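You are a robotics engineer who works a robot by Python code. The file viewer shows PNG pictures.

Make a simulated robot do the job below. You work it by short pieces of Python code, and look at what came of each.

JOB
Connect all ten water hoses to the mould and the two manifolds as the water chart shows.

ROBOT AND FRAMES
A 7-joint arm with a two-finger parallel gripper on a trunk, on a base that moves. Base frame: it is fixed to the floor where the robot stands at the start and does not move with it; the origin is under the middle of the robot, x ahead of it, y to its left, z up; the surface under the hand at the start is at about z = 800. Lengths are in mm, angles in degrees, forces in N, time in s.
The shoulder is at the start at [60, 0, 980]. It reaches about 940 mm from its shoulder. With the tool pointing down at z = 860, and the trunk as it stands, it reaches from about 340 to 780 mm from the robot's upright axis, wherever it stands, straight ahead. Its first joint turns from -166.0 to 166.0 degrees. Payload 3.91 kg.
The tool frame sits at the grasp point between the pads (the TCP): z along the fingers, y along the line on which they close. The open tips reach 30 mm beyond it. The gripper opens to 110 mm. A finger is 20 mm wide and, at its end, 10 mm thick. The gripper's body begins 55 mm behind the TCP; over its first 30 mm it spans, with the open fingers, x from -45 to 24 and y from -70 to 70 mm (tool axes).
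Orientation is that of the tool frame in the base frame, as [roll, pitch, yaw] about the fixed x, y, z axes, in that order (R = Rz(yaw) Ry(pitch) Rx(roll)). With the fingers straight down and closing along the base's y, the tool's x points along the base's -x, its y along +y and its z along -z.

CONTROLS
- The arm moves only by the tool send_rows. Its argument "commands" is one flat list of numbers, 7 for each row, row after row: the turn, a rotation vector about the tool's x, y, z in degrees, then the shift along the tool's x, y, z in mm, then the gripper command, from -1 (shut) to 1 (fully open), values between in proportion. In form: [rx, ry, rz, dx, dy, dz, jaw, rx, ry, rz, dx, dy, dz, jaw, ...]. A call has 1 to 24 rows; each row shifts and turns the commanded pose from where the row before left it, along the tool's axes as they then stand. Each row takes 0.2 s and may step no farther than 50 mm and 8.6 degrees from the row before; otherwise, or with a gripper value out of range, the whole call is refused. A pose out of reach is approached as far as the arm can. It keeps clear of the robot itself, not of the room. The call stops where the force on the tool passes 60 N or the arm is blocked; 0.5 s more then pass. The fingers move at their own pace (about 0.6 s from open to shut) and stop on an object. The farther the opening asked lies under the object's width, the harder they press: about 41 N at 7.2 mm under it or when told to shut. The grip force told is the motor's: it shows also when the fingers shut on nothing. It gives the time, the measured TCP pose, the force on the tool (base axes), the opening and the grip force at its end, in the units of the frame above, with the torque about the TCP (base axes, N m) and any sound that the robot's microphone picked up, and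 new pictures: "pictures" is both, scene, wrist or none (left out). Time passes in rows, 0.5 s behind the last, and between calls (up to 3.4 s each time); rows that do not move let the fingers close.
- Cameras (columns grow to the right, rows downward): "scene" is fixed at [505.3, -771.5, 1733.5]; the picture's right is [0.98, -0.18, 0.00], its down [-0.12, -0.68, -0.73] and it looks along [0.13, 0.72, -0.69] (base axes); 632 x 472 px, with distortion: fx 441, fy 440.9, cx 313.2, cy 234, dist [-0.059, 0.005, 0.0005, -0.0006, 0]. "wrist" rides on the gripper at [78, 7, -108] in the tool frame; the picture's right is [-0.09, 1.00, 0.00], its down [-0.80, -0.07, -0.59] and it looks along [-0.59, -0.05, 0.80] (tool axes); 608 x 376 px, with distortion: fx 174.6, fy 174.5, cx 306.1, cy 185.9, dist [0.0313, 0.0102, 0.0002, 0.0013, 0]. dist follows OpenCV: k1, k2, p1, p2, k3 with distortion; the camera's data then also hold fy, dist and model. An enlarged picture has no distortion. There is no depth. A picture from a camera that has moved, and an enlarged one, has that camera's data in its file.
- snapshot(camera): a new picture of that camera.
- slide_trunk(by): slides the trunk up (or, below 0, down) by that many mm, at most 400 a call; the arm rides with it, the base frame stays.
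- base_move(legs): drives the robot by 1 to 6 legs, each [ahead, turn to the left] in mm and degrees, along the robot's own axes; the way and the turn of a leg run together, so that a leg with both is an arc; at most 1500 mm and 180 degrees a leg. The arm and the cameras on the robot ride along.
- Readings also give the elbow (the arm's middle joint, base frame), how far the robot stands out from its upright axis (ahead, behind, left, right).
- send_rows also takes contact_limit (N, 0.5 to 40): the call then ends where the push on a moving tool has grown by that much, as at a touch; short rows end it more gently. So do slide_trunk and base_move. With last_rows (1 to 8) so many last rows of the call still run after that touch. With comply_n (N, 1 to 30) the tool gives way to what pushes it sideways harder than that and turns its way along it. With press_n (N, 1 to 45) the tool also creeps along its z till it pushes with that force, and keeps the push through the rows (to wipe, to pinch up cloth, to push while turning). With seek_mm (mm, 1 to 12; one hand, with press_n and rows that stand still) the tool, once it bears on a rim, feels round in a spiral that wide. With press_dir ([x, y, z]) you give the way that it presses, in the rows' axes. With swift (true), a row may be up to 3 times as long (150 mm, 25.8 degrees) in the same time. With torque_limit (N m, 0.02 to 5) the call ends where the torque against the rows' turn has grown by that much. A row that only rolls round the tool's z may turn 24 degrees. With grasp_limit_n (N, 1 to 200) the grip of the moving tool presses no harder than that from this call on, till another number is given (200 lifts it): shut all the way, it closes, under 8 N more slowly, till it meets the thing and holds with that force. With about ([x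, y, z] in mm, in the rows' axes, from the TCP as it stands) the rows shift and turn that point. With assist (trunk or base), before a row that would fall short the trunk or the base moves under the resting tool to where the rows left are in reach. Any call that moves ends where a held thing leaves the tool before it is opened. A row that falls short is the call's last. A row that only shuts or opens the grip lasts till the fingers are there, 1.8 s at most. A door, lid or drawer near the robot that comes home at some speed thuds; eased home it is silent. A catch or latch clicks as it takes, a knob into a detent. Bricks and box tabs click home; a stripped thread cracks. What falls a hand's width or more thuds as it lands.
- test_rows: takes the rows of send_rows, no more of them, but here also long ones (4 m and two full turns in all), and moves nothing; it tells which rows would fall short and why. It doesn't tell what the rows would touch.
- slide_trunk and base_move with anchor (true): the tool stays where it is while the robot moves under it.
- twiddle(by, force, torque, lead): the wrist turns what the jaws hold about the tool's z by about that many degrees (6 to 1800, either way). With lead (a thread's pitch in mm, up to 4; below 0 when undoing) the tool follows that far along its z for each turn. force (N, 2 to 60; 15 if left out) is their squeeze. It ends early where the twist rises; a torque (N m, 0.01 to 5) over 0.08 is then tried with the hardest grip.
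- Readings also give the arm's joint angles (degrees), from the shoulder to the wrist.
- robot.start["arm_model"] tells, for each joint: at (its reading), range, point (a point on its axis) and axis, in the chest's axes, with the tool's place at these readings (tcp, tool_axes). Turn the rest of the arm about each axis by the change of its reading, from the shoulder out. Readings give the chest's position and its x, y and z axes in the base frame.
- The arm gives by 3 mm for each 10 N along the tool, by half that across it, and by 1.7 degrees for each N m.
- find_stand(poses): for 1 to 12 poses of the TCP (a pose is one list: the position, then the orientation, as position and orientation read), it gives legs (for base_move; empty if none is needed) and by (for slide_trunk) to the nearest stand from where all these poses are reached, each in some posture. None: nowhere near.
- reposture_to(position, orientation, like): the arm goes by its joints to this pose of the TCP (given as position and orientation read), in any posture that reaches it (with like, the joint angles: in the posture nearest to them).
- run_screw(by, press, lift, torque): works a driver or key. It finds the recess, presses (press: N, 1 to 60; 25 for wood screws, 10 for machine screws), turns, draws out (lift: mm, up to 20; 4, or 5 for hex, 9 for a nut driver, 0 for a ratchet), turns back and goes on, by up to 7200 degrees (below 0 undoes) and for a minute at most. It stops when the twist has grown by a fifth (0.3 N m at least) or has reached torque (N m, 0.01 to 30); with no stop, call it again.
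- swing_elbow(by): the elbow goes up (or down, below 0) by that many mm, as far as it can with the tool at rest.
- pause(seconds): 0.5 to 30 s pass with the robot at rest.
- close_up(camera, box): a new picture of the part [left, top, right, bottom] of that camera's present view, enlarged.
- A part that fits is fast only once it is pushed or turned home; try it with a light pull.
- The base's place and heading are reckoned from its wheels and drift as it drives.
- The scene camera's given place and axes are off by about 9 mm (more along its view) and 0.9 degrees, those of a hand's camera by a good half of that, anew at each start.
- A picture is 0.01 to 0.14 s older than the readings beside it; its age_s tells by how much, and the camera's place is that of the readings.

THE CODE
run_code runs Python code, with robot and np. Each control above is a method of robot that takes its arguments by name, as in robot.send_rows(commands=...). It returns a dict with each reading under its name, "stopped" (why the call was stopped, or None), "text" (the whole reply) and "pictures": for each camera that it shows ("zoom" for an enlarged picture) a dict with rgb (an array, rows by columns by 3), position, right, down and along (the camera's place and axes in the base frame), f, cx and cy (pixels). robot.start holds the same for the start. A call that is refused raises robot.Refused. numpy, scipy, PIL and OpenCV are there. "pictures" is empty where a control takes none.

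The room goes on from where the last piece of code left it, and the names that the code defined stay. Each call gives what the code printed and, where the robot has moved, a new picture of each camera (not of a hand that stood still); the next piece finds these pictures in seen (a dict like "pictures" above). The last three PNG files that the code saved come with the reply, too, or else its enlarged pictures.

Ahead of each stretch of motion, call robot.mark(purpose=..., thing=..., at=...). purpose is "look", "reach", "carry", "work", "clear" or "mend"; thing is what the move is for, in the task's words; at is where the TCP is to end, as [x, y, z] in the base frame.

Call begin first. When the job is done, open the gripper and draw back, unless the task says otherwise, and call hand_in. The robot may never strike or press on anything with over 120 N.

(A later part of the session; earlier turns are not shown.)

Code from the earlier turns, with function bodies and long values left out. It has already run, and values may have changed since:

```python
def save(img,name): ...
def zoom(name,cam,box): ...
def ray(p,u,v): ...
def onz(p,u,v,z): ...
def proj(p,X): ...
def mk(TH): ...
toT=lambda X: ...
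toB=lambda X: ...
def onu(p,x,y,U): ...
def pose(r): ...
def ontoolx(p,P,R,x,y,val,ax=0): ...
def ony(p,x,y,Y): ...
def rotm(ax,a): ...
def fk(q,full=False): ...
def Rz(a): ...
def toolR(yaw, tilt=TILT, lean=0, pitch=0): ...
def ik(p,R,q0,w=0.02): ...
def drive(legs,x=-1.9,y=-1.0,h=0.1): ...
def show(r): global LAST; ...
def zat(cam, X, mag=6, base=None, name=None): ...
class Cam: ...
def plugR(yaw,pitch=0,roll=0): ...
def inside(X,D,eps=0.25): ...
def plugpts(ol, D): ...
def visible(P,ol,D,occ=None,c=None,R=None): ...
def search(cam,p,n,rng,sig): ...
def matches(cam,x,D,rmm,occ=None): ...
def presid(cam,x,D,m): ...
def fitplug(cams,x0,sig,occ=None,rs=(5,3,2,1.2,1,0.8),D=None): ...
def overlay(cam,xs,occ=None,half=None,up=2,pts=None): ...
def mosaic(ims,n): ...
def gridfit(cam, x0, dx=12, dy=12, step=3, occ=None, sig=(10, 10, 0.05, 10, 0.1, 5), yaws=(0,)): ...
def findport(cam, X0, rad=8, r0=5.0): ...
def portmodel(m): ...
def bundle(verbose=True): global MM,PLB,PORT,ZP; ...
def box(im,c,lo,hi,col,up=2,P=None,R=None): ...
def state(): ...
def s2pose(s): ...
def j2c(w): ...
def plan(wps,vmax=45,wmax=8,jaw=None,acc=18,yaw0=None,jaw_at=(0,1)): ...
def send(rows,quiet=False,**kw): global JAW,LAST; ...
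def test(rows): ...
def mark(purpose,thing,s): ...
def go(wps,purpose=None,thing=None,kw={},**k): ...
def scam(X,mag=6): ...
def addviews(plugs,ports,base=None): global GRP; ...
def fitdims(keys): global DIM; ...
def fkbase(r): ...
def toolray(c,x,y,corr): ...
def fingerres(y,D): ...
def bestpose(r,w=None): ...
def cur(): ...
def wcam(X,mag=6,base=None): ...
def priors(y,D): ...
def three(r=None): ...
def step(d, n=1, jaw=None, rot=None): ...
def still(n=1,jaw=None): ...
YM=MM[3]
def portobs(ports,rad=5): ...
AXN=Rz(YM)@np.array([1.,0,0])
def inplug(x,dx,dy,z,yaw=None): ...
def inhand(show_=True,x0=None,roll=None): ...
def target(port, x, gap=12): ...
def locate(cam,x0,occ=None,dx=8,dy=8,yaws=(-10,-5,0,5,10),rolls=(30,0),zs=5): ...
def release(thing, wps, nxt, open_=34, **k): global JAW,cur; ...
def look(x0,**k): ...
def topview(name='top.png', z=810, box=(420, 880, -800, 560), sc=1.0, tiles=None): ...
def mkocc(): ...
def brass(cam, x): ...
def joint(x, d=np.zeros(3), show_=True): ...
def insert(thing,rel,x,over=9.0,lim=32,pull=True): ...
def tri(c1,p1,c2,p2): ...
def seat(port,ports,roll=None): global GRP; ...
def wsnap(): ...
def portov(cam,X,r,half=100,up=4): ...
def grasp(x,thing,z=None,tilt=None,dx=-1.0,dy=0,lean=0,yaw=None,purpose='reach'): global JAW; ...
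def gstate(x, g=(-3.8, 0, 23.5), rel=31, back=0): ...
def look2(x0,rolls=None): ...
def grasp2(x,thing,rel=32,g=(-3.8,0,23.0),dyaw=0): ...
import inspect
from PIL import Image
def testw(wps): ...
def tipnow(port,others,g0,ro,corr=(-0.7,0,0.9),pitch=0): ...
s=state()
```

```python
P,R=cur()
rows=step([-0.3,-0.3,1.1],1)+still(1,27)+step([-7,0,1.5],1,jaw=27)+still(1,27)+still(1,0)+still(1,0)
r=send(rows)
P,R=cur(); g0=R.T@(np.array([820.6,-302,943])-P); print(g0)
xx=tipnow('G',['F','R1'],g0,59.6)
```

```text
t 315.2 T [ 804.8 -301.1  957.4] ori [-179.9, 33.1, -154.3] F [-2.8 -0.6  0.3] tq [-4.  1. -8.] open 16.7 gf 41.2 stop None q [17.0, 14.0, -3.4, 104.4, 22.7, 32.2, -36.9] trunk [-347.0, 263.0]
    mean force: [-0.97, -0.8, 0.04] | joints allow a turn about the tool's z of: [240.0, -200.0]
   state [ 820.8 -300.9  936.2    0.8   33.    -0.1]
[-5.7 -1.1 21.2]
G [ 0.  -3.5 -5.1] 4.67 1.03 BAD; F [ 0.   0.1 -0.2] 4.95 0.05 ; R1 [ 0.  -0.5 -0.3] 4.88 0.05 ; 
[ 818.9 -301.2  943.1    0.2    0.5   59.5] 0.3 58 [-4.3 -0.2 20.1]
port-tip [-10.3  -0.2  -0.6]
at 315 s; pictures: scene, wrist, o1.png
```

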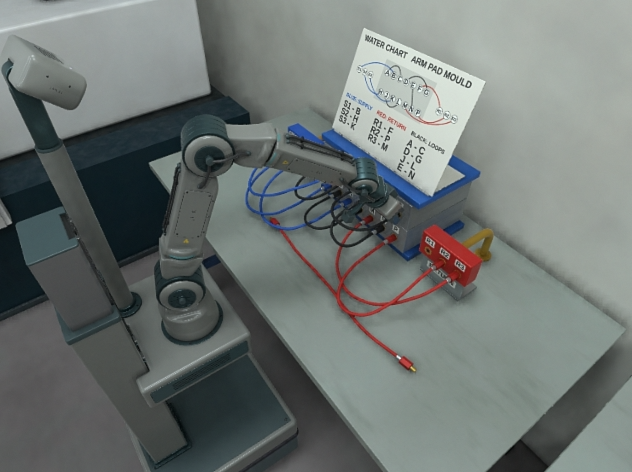

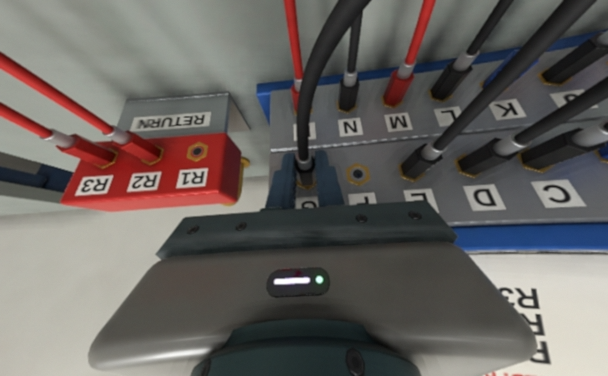

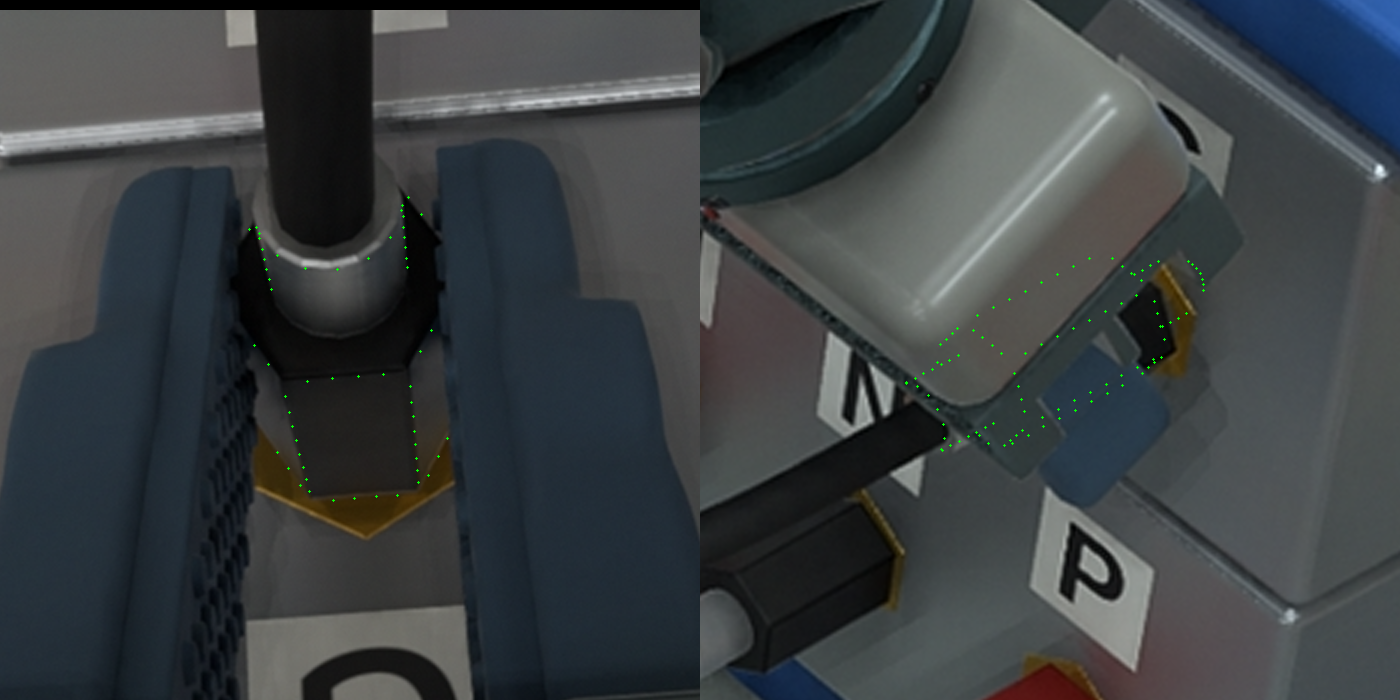

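```python
s=state(); mark('work','black hose D-G: plug into port G',[s[0]+3,*s[1:]])
r=send(step(AXN*13.5,4),contact_limit=30); snap='snap' in r['text']; print(snap,'moved',(state()[:3]-s[:3])@AXN)
if snap:
    F=-(toT(r['contact_force'])@AXN); s1=state(); back=F*0.40+5.2
    mark('work','light pull on the plug in port G',[*(s1[:3]-AXN),*s1[3:]])
    r=send(step(-AXN*back,3)+still(2)); print('pull: moved',round((state()[:3]-s1[:3])@AXN,1),'force',round(toT(r['mean force'])@AXN,1))
xx=tipnow('G',['F','R1'],[-4.3,-0.2,20.1],59.6)
topview()
```

```text
t 316.4 T [ 808.1 -301.9  957.8] ori [179.7, 31.7, -154.4] F [-31.5  -0.3  -0.1] tq [-2. 44. -1.] open 16.7 gf 41.4 stop None q [16.4, 15.3, -3.9, 102.3, 21.4, 34.5, -35.4] trunk [-347.0, 263.0]
    joints allow a turn about the tool's z of: [230.0, -200.0] | heard: snap
   state [ 823.  -301.8  936.6    0.9   31.7    0.2]
True moved 2.165176772832013
t 317.5 T [ 807.3 -302.3  958.3] ori [180.0, 33.4, -154.4] F [11.6 -2.1  0.7] tq [ -4. -16. -11.] open 16.7 gf 41.3 stop None q [17.4, 13.9, -3.1, 104.6, 23.3, 31.9, -37.6] trunk [-347.0, 263.0]
    mean force: [10.65, 2.08, 0.12] | joints allow a turn about the tool's z of: [240.0, -200.0]
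   state [ 823.2 -301.7  937.1    0.9   33.4   -0. ]
pull: moved 0.1 force 10.5
G [ 0.  -6.6 -5.9] 3.0 0.29 BAD; F [ 0.  -0.5  0.9] 4.93 0.05 ; R1 [ 0.  -0.7  0.9] 4.86 0.05 ; 
[ 821.3 -302.   943.8    0.8    0.9   59.6] 0.29 57 [-4.3 -0.2 20.3]
port-tip [-12.8   0.3  -1.5]
at 318 s; pictures: scene, wrist, o1.png, top.png
```

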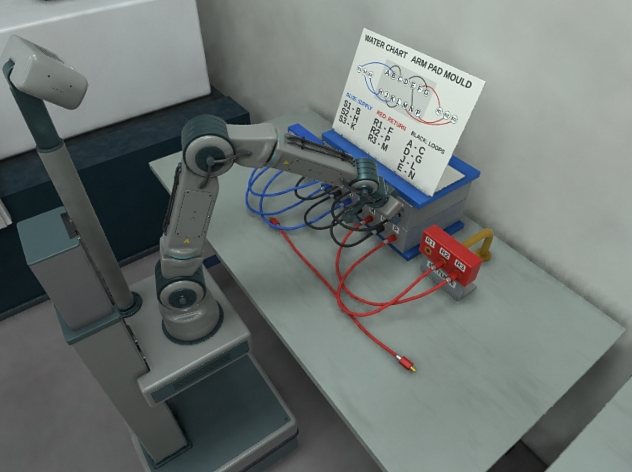

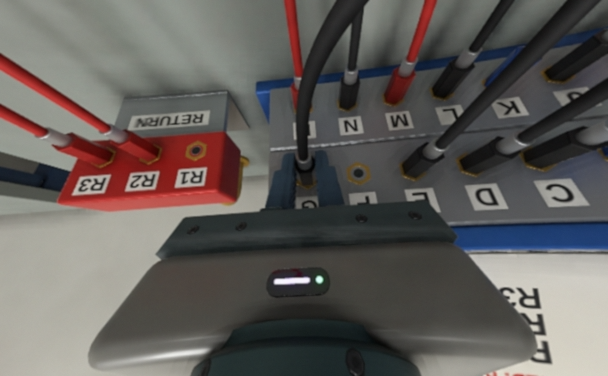

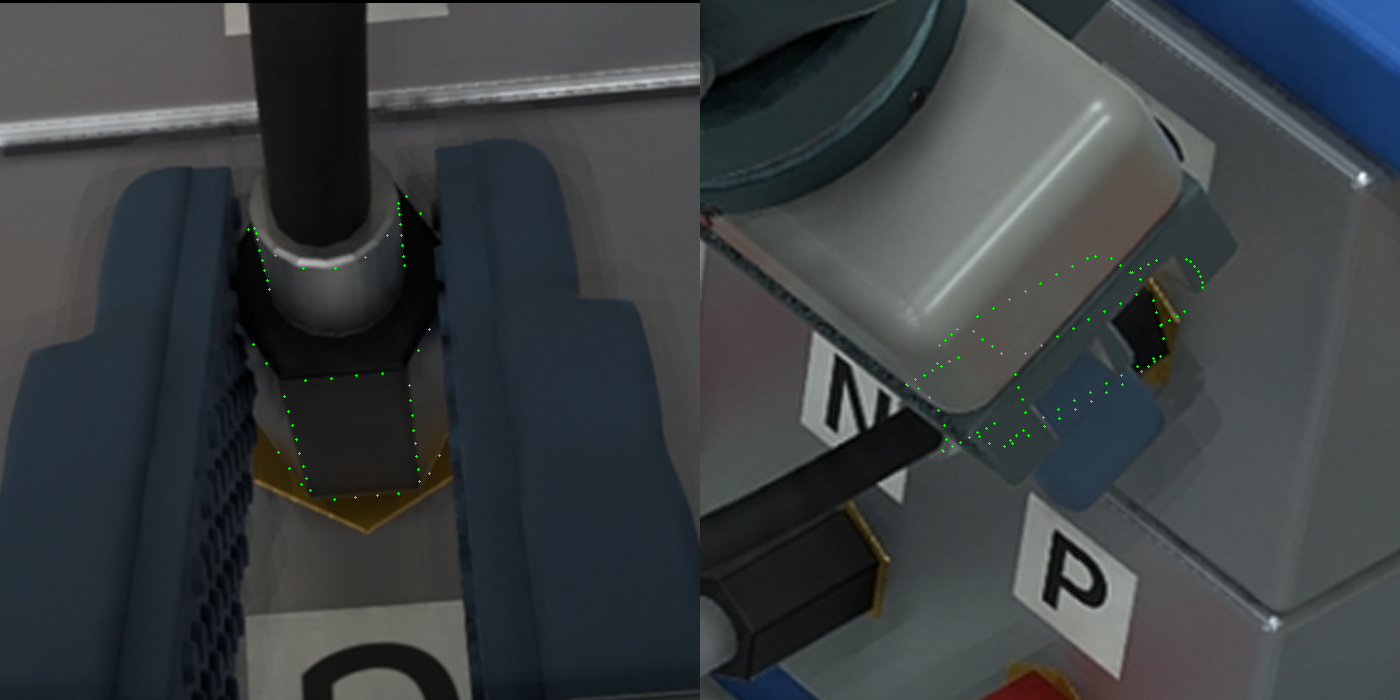

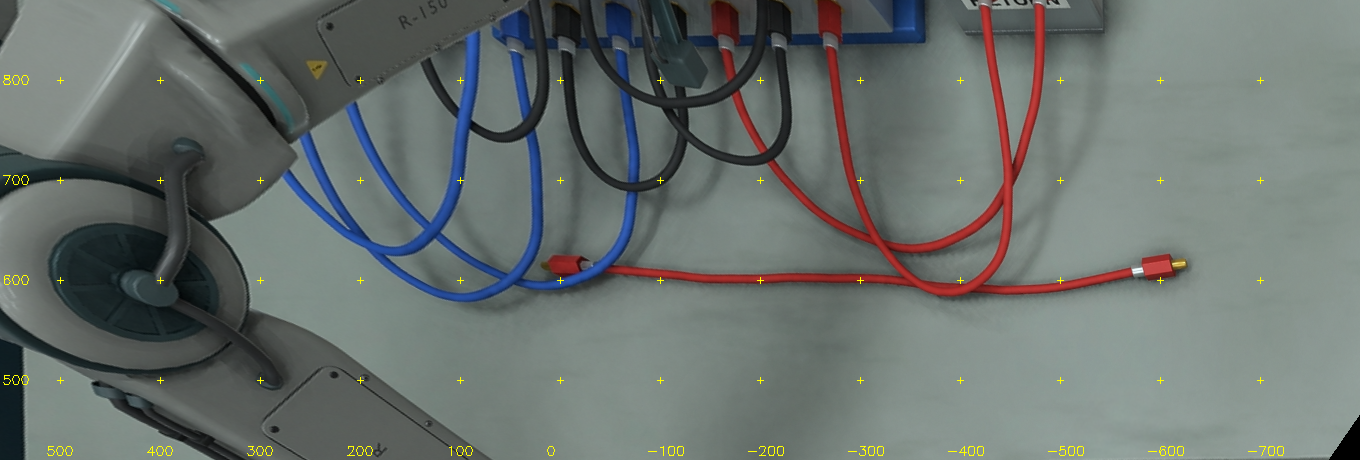

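```python
occ=mkocc(); x0=np.array([615,-598,ZP,-82,0,30.]); cs=scam(x0[:3])
xr=locate(cs,x0,occ,rolls=(0,30),dx=10,dy=10); o1=overlay(cs,[xr],occ,half=300,up=2)
c2=scam(np.array([595,-380,808.])); c3=scam(np.array([612,-20,808.]))
save(mosaic([o1,overlay(c2,[],None,half=300,up=1),overlay(c3,[],None,half=300,up=1)],3),'o2.png')
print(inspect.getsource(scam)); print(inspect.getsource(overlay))
```

```text
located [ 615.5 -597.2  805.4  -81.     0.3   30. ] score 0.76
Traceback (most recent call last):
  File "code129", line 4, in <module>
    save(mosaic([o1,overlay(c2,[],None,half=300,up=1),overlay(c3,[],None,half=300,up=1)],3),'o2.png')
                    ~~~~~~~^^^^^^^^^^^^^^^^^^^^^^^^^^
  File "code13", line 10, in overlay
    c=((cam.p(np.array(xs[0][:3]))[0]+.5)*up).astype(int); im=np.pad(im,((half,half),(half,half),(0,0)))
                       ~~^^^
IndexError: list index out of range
at 318 s; pictures: 1215_zoom.png, 1216_zoom.png, 1217_zoom.png
```

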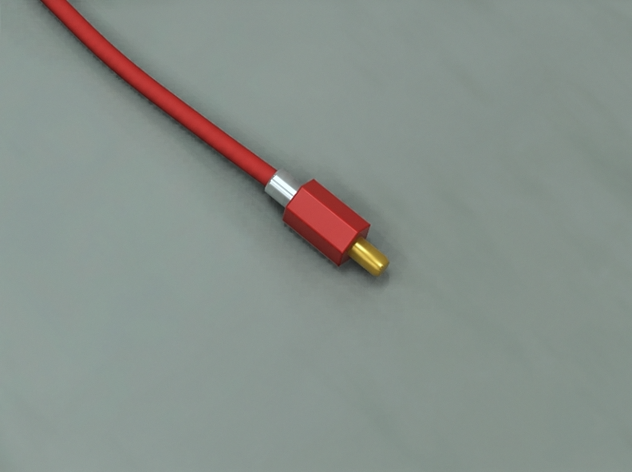

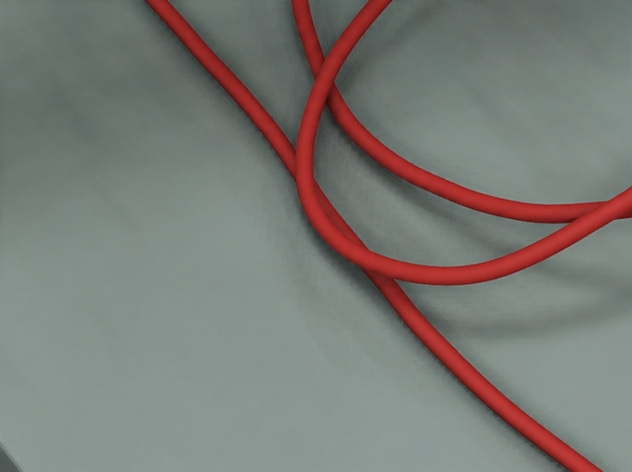

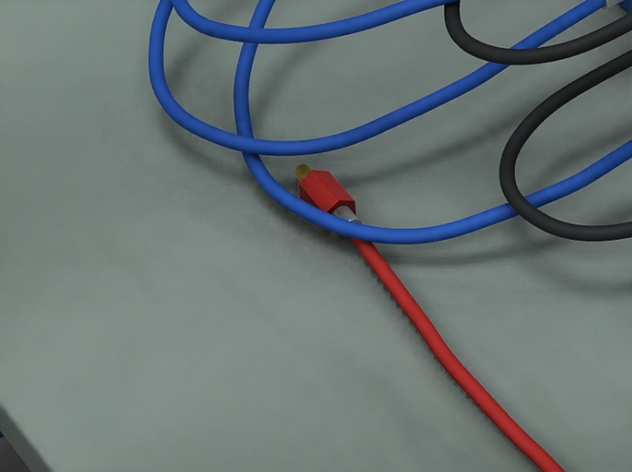

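```python
xr=np.array([615.3,-599.5,ZP,-81,0,30.])
pre=[*inplug(xr,-6,0,ZP+34),28,0]
r=release('black hose D-G at port G',[[730,-400,995,-26,30],[638,-555,915,-70,28],pre],'red hose R1-F: right plug',open_=34)
xr=look(xr,rolls=(30,0)); print(xr)
```

```text
14 rows
t 321.8 T [ 613.9 -579.2  867. ] ori [-179.9, 27.8, 124.4] F [-0.1  0.4  0.1] tq [ 1. -0. -2.] open 33.8 gf 0.0 stop None q [22.0, 24.5, -29.2, 107.2, -7.4, 27.8, 39.8] trunk [-347.0, 263.0]
    joints allow a turn about the tool's z of: [190.0, -250.0]
   state [ 616.2 -594.   844.7  -80.5   27.8   -0.1]
located [ 612.9 -598.8  809.4  -81.     0.2   29.8] score 0.72
[ 612.9 -598.8  809.4  -81.     0.2   29.8]
at 322 s; pictures: scene, wrist, o2.png
```

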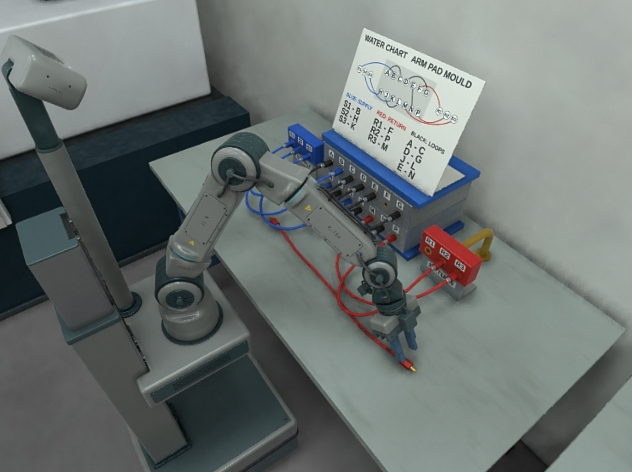

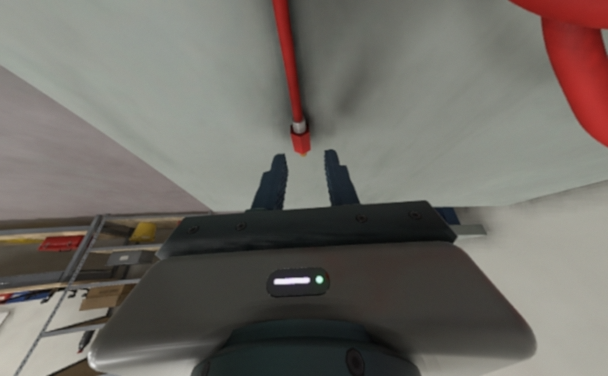

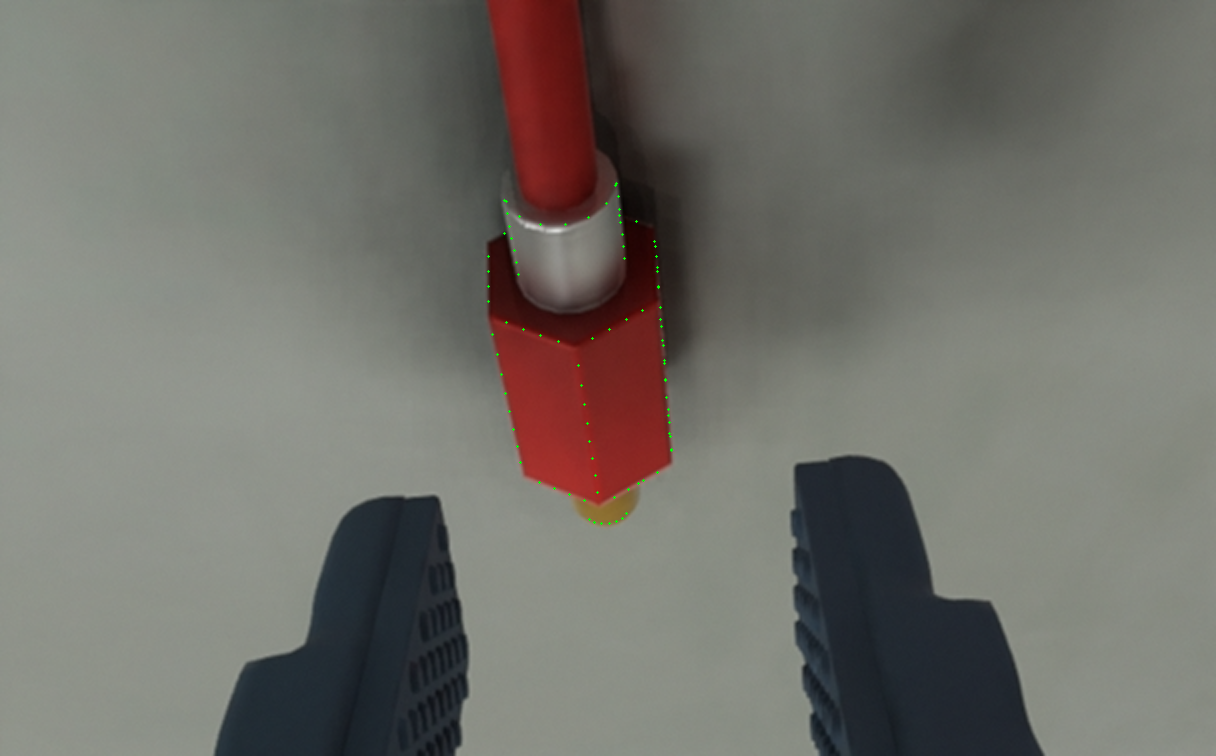

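```python
x=grasp(xr,'red hose R1-F: right plug',tilt=28); x=joint(x); tR=target('R1',x); print(np.round(tR,1))
wps1=[[603,-612,834,-81,28],[548,-675,868,-82,28],[502,-708,915,-80,28]]
wps2=[[540,-635,965,-58,28],[650,-520,968,-28,28],[752,tR[1]-12,tR[2]+22,-6,tR[4]],tR]
testw(wps1+wps2); rows,_=plan(wps1+wps2,vmax=38,wmax=6,acc=9); print(len(rows))
```

```text
t 325.3 T [ 610.  -583.9  831.8] ori [179.8, 28.2, 123.7] F [ 0.5 -0.3  0.5] tq [-3.  0. -1.] open 19.1 gf 41.6 stop None q [23.3, 27.9, -28.7, 109.1, -6.3, 22.3, 40.0] trunk [-347.0, 263.0]
    mean force: [0.25, -0.03, 0.83] | joints allow a turn about the tool's z of: [190.0, -260.0] | a touch in row 8; it went on from row 9
   state [ 612.3 -599.   809.1  -81.    28.2    0.2]
plug [ 611.3 -594.9  810.7  -81.3   -1.4   31.6] score 0.74 0.23 78 in tool [ 0.7 -0.3 23.6]
joint [ 612.  -598.4  809.1  -80.5   -0.    30.7] 0.49 in tool [-1.6 -0.2 26.7]
[ 800.1 -421.7  900.3    0.6   28.2    0. ]
test 7 every row is in reach
23
at 325 s; pictures: scene, wrist, o1.png
```

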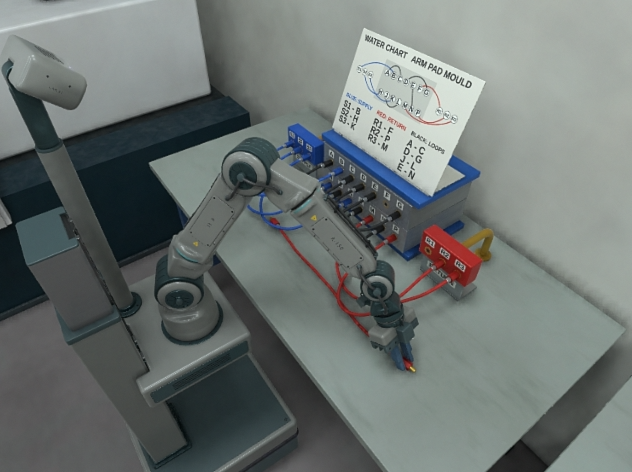

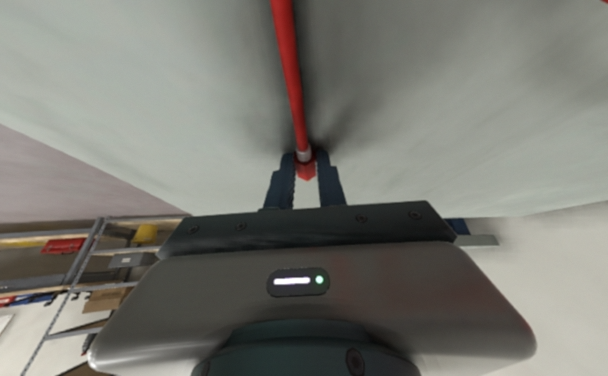

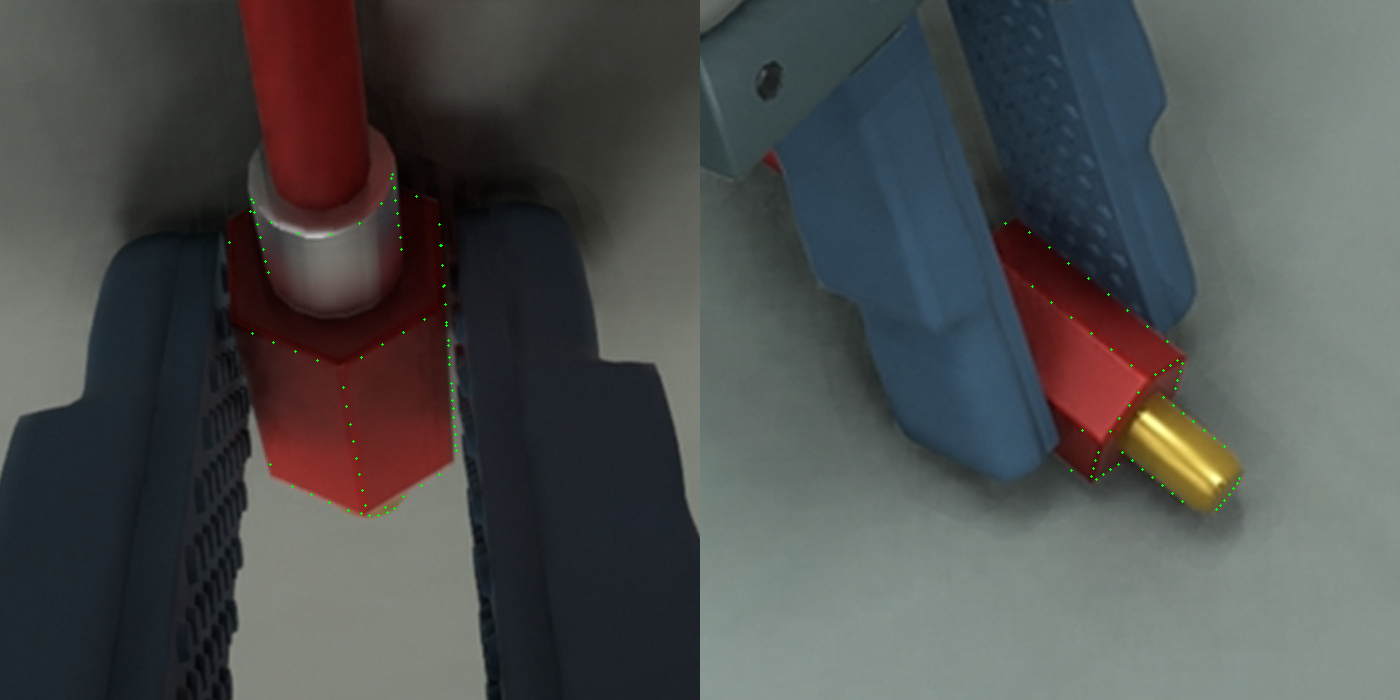

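```python
r=go(wps1,'carry','red hose R1-F: out from under the other hoses',vmax=24,wmax=6,acc=6)
topview()
```

```text
12 rows
t 328.1 T [ 500.2 -693.3  936.4] ori [-179.8, 28.2, 124.3] F [ 0.3 -0.1 -1.1] tq [-4. -1.  1.] open 19.1 gf 40.8 stop None q [47.2, 22.0, -21.8, 96.3, 1.3, 35.7, 14.2] trunk [-347.0, 263.0]
    joints allow a turn about the tool's z of: [200.0, -230.0]
   state [ 502.9 -707.7  914.7  -80.6   28.2   -0.2]
at 328 s; pictures: scene, wrist, top.png
```

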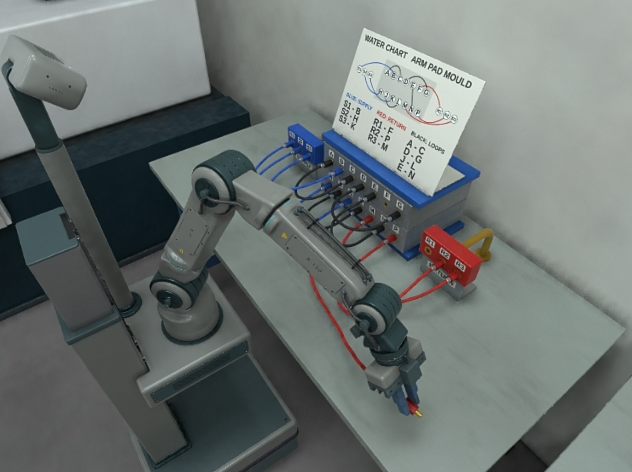

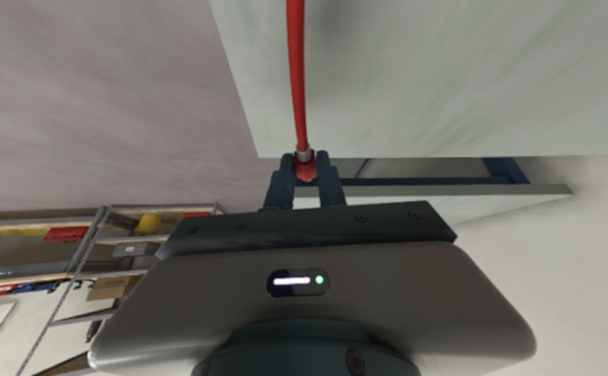

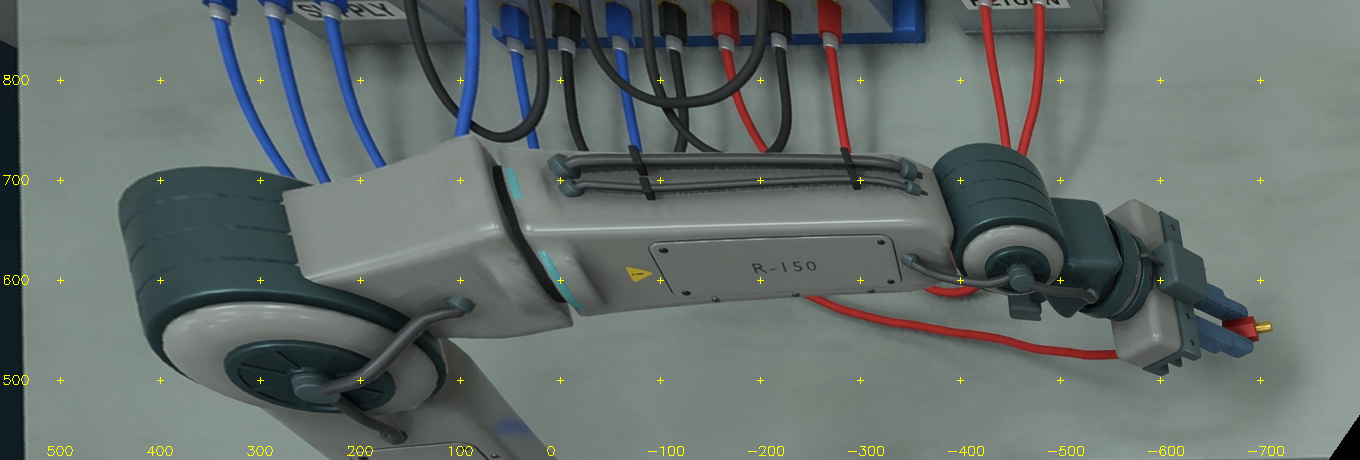

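```python
wps2=[[535,-640,965,-58,28],[650,-520,972,-28,28],[752,tR[1]-10,tR[2]+24,-6,tR[4]],tR]
r=go(wps2,'carry','red hose R1-F to port R1',vmax=36,wmax=6,acc=7)
if not r['stopped']:
    rel,x,new=seat('R1',['F'],roll=30)
```

```text
19 rows
t 332.3 T [ 781.2 -420.2  923.1] ori [179.6, 28.5, -154.3] F [-0.6 -0.4 -0.2] tq [-4. -4.  4.] open 19.1 gf 41.2 stop None q [39.6, 21.9, 8.3, 97.5, 20.1, 38.4, -46.8] trunk [-347.0, 263.0]
    joints allow a turn about the tool's z of: [240.0, -190.0]
   state [ 796.7 -419.2  900.3    1.    28.5    0.2]
R1 [ 0.  -0.4 -0.5] 4.88 0.05 ; F [ 0.   0.2 -0.4] 4.97 0.05 ; 
fit [-0.47, -0.3, -0.13, -0.03, 0.03, 0.0] res [ 0.2  0.  -0.1  0. ]
plug [ 794.5 -419.5  901.     0.8    0.8   31.4] score 0.65 0.49 79 in tool [-0.6 -0.3 25.3]
cam shift [-0.5 -0.3 -0.2] port-tip (along, left, up) [16.42, -2.74, -1.41] yaw -0.2 pitch 0.8
tip hidden from scene 0.0
cam shift [-0.5 -0.3 -0.2] port-tip (along, left, up) [16.42, -2.74, -1.41] yaw -0.2 pitch 0.8
at 332 s; pictures: scene, wrist, o2.png, o1.png
```

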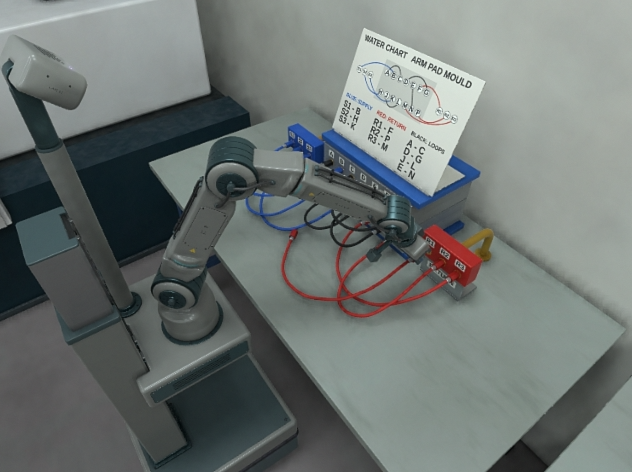

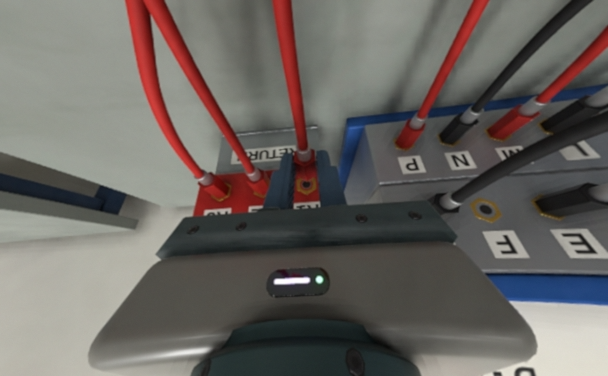

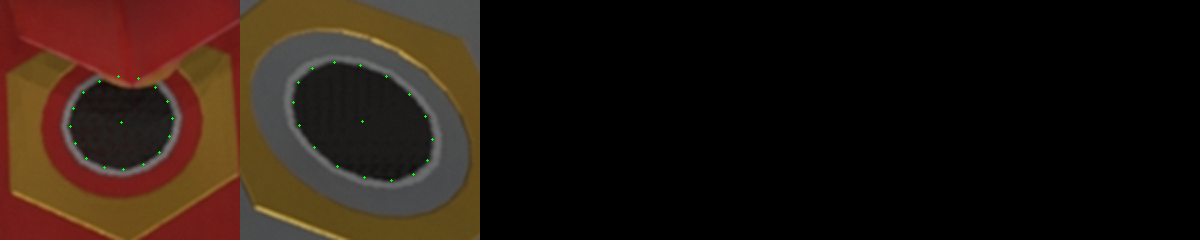

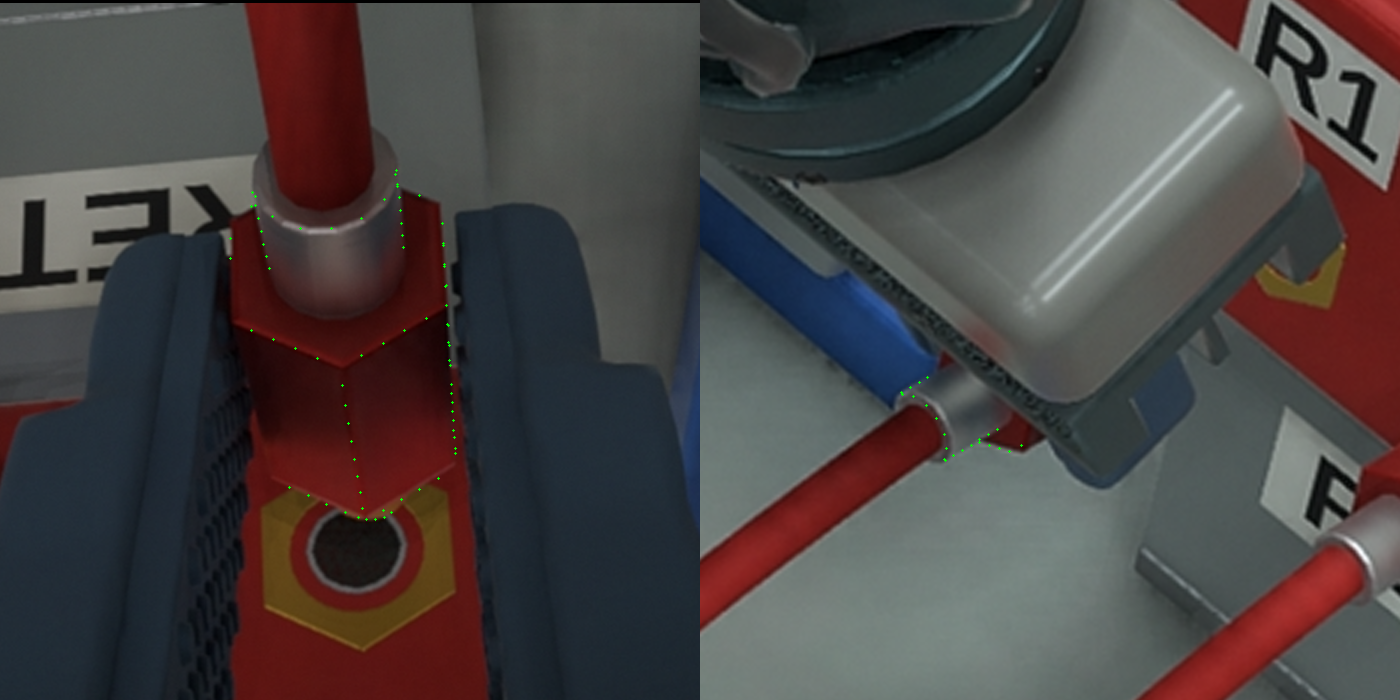

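```python
s=state(); mark('work','red hose R1-F: plug into port R1',[s[0]+29,s[1]-2.3,s[2]-.5,*s[3:]])
r=send(step(Rz(YM)@[10.5,-2.7,-0.5],2)+still(1))
xx=tipnow('R1',['F'],[-0.6,-0.3,25.3],31,corr=(-1,0,1.4))
```

```text
t 333.2 T [ 792.4 -422.9  922. ] ori [179.6, 28.5, -154.4] F [ 0.1 -0.3 -0.2] tq [-2. -1.  0.] open 19.1 gf 41.0 stop None q [38.9, 23.3, 8.0, 95.5, 19.6, 38.9, -45.9] trunk [-347.0, 263.0]
    joints allow a turn about the tool's z of: [240.0, -180.0]
   state [ 806.7 -422.3  900.1    0.9   28.5    0.3]
R1 [ 0.  -0.6  0.1] 4.94 0.05 ; F [0.  0.  0.3] 4.98 0.05 ; 
[ 802.4 -422.4  902.     1.3    0.4   28.4] 0.51 83 [ 0.7 -0.  23.2]
port-tip [ 7.6  0.4 -1.2]
at 333 s; pictures: scene, wrist, o1.png
```

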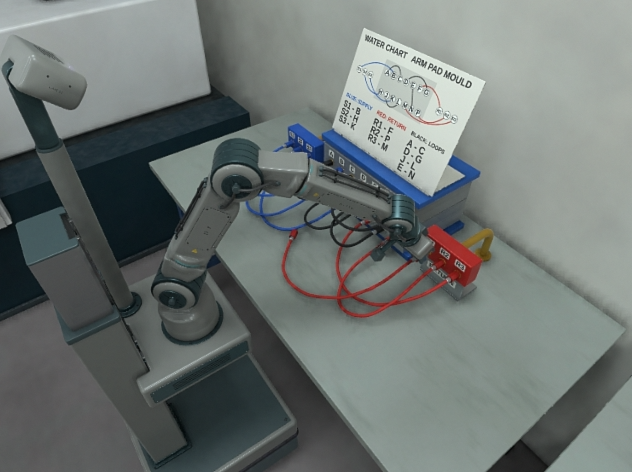

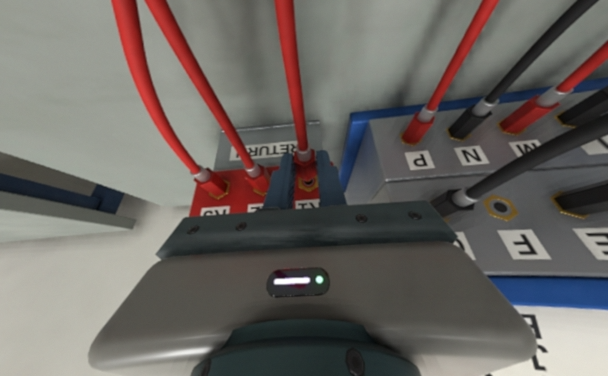

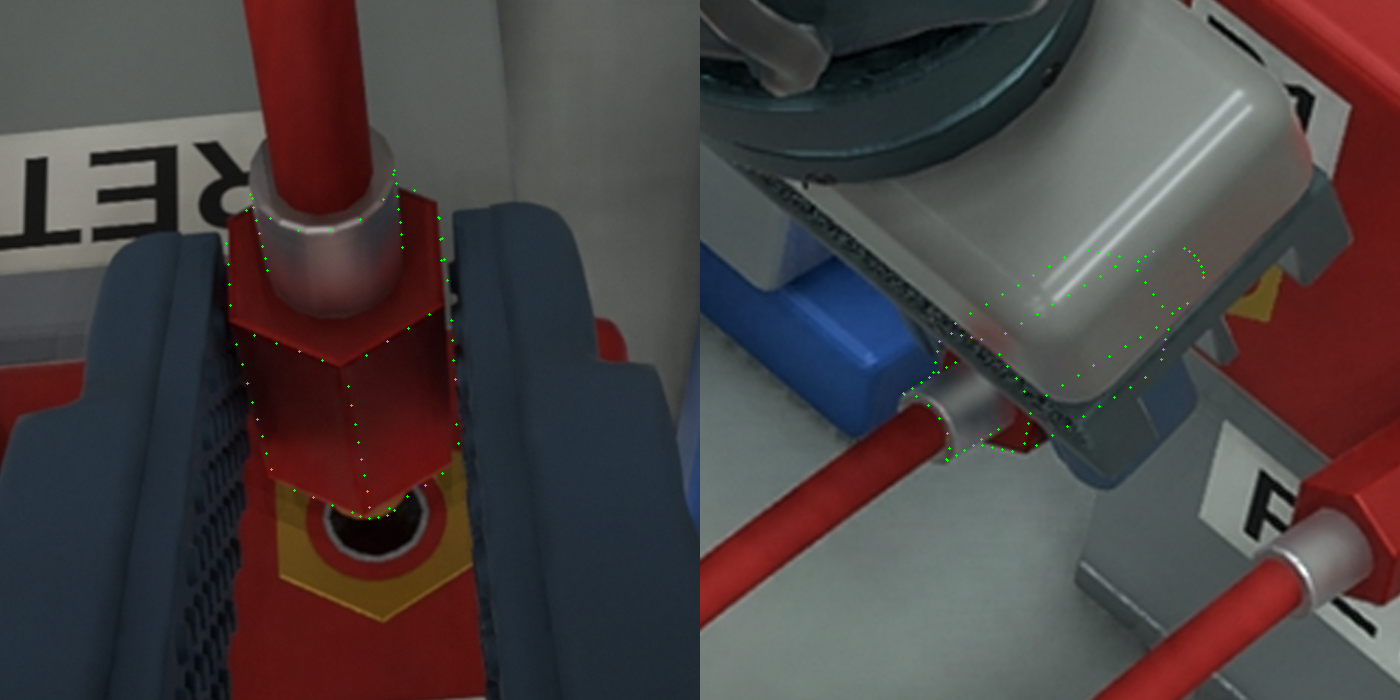

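```python
x=np.array([805.3,-422.5,900.4,0.9,0.3,30]); rel=np.array([6.2,0.0,-0.55])
ok=insert('red hose R1-F: plug into port R1',rel,x)
topview()
```

```text
t 335.2 T [ 813.5 -423.4  923.3] ori [179.5, 27.5, -154.4] F [-23.    3.9  -1.9] tq [ 7. 36. 12.] open 19.1 gf 40.6 stop None q [36.2, 26.5, 6.8, 90.1, 17.3, 41.6, -42.4] trunk [-347.0, 263.0]
    joints allow a turn about the tool's z of: [240.0, -180.0] | heard: snap
   state [ 827.8 -422.4  900.9    1.    27.4    0.5]
advance 21.1 of 20.2 snap True
t 336.3 T [ 811.8 -421.7  921.5] ori [180.0, 29.0, -154.4] F [10.3 -0.9  0.3] tq [  1. -27.  -5.] open 19.1 gf 40.9 stop None q [37.4, 25.3, 7.6, 92.5, 18.8, 38.9, -44.2] trunk [-347.0, 263.0]
    mean force: [9.88, 1.68, -0.59] | joints allow a turn about the tool's z of: [240.0, -180.0]
   state [ 827.  -421.4  899.7    0.8   29.     0. ]
pull: moved -0.9 force 9.6
at 336 s; pictures: scene, wrist, top.png
```

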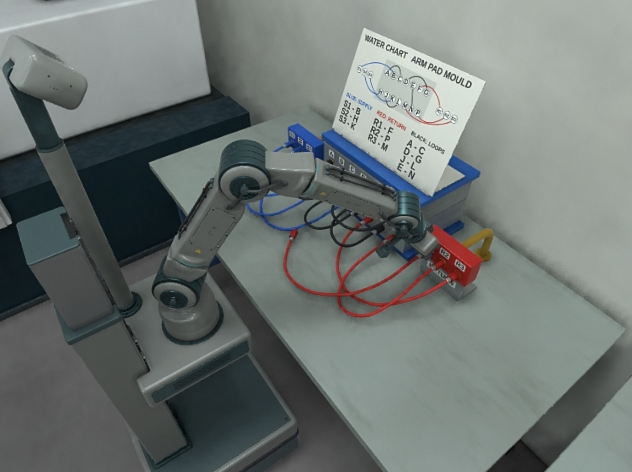

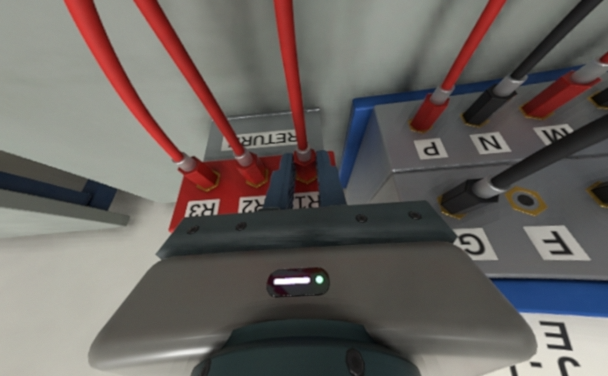

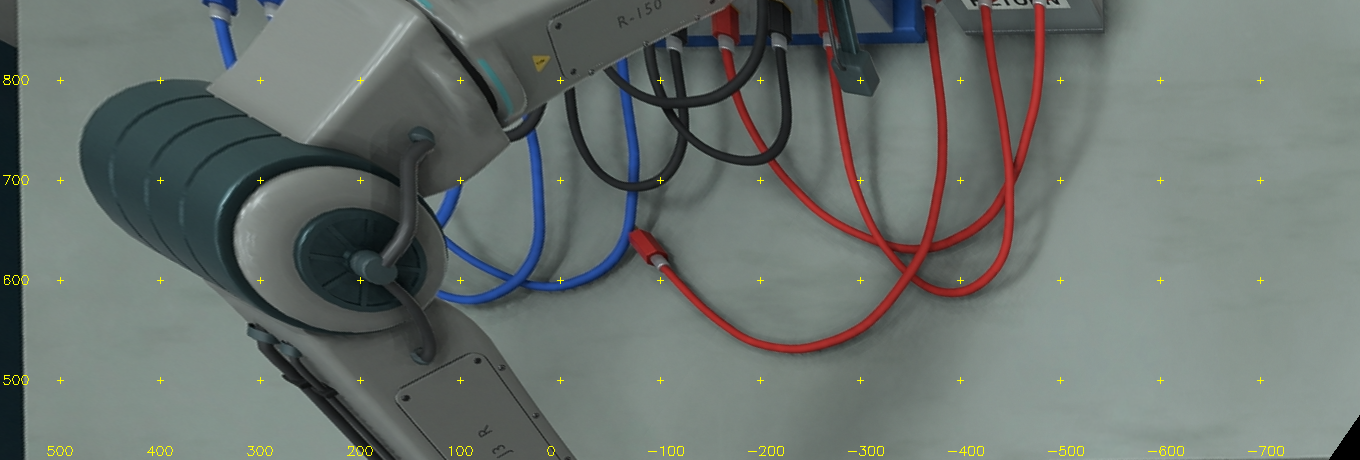

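```python
occ=mkocc(); x0=np.array([634,-87,ZP,38,0,30.]); cs=scam(x0[:3])
xl=locate(cs,x0,occ,rolls=(0,15,30,45),dx=10,dy=10); save(overlay(cs,[xl],occ,half=450,up=2),'o2.png')
r=robot.close_up(camera='scene',box=[250,175,380,272]); Image.fromarray(r['pictures']['zoom']['rgb']).resize((1264,944),Image.LANCZOS).save('z.png')
print([n for n in dir(cs) if not n.startswith('_')])
```

```text
located [632.3 -88.4 809.3  39.4  -0.5  13.8] score 0.72
['G', 'R', 'R0', 'cx', 'cy', 'f', 'kind', 'o', 'o0', 'on', 'p', 'ray', 'rgb', 'setcorr', 'sm']
at 336 s; pictures: o2.png, z.png
```

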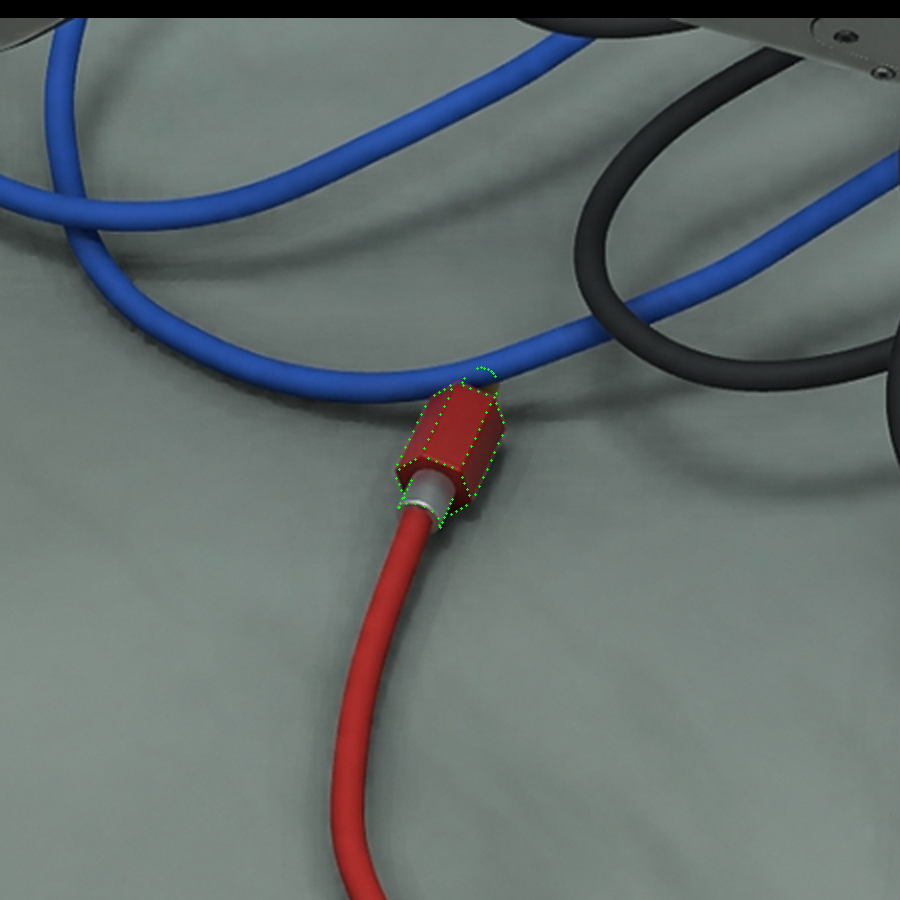

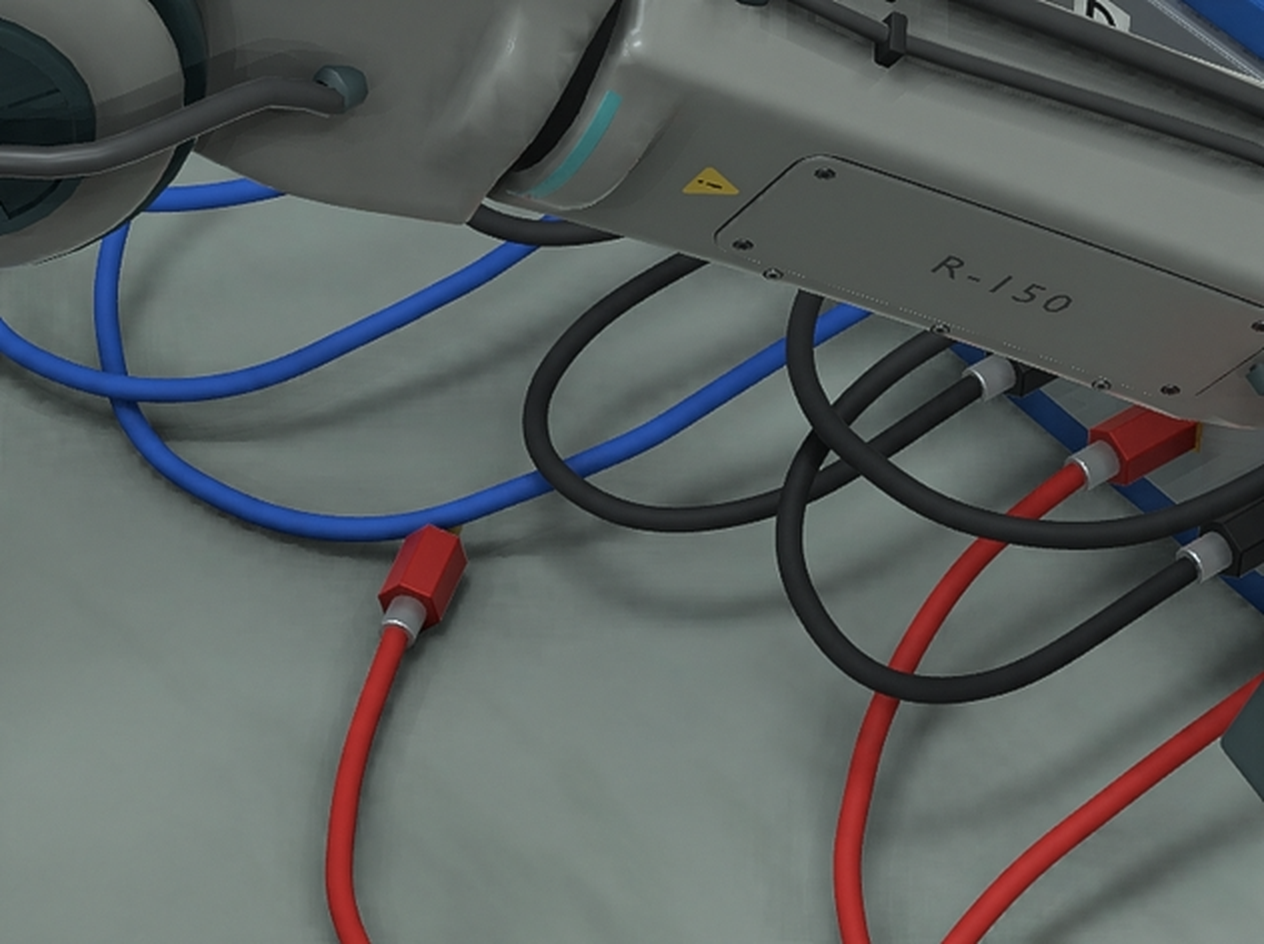

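```python
pre=[*inplug(xl,-20,0,ZP+33),28,0]
wps=[[735,-375,1005,8,28],[630,-215,990,28,28],[603,-122,890,39,28],pre]
testw(wps+[[*inplug(xl,-3,0,ZP-1),28,0],[605,-125,880,34,28],[635,-185,975,20,28],[715,-238,992,8,28],[795,-251,942,1,28]])
r=release('red hose R1-F at port R1',wps,'red hose R1-F: free plug',open_=28)
xl=look(xl,rolls=(15,0,30)); print(xl)
```

```text
test 9 every row is in reach
14 rows
t 340.5 T [ 605.2 -109.9  866.3] ori [-180.0, 27.9, -115.5] F [0.6 0.9 0.6] tq [-3.  1.  1.] open 28.1 gf 0.1 stop None q [26.2, -5.0, 20.6, 143.1, 47.1, 29.3, -84.3] trunk [-347.0, 263.0]
    joints allow a turn about the tool's z of: [260.0, -90.0]
   state [ 616.8 -100.3  844.3   39.7   27.9   -0.1]
located [632.7 -89.1 809.8  39.7  -0.4  20.5] score 0.53
[632.7 -89.1 809.8  39.7  -0.4  20.5]
at 341 s; pictures: scene, wrist, o2.png
```

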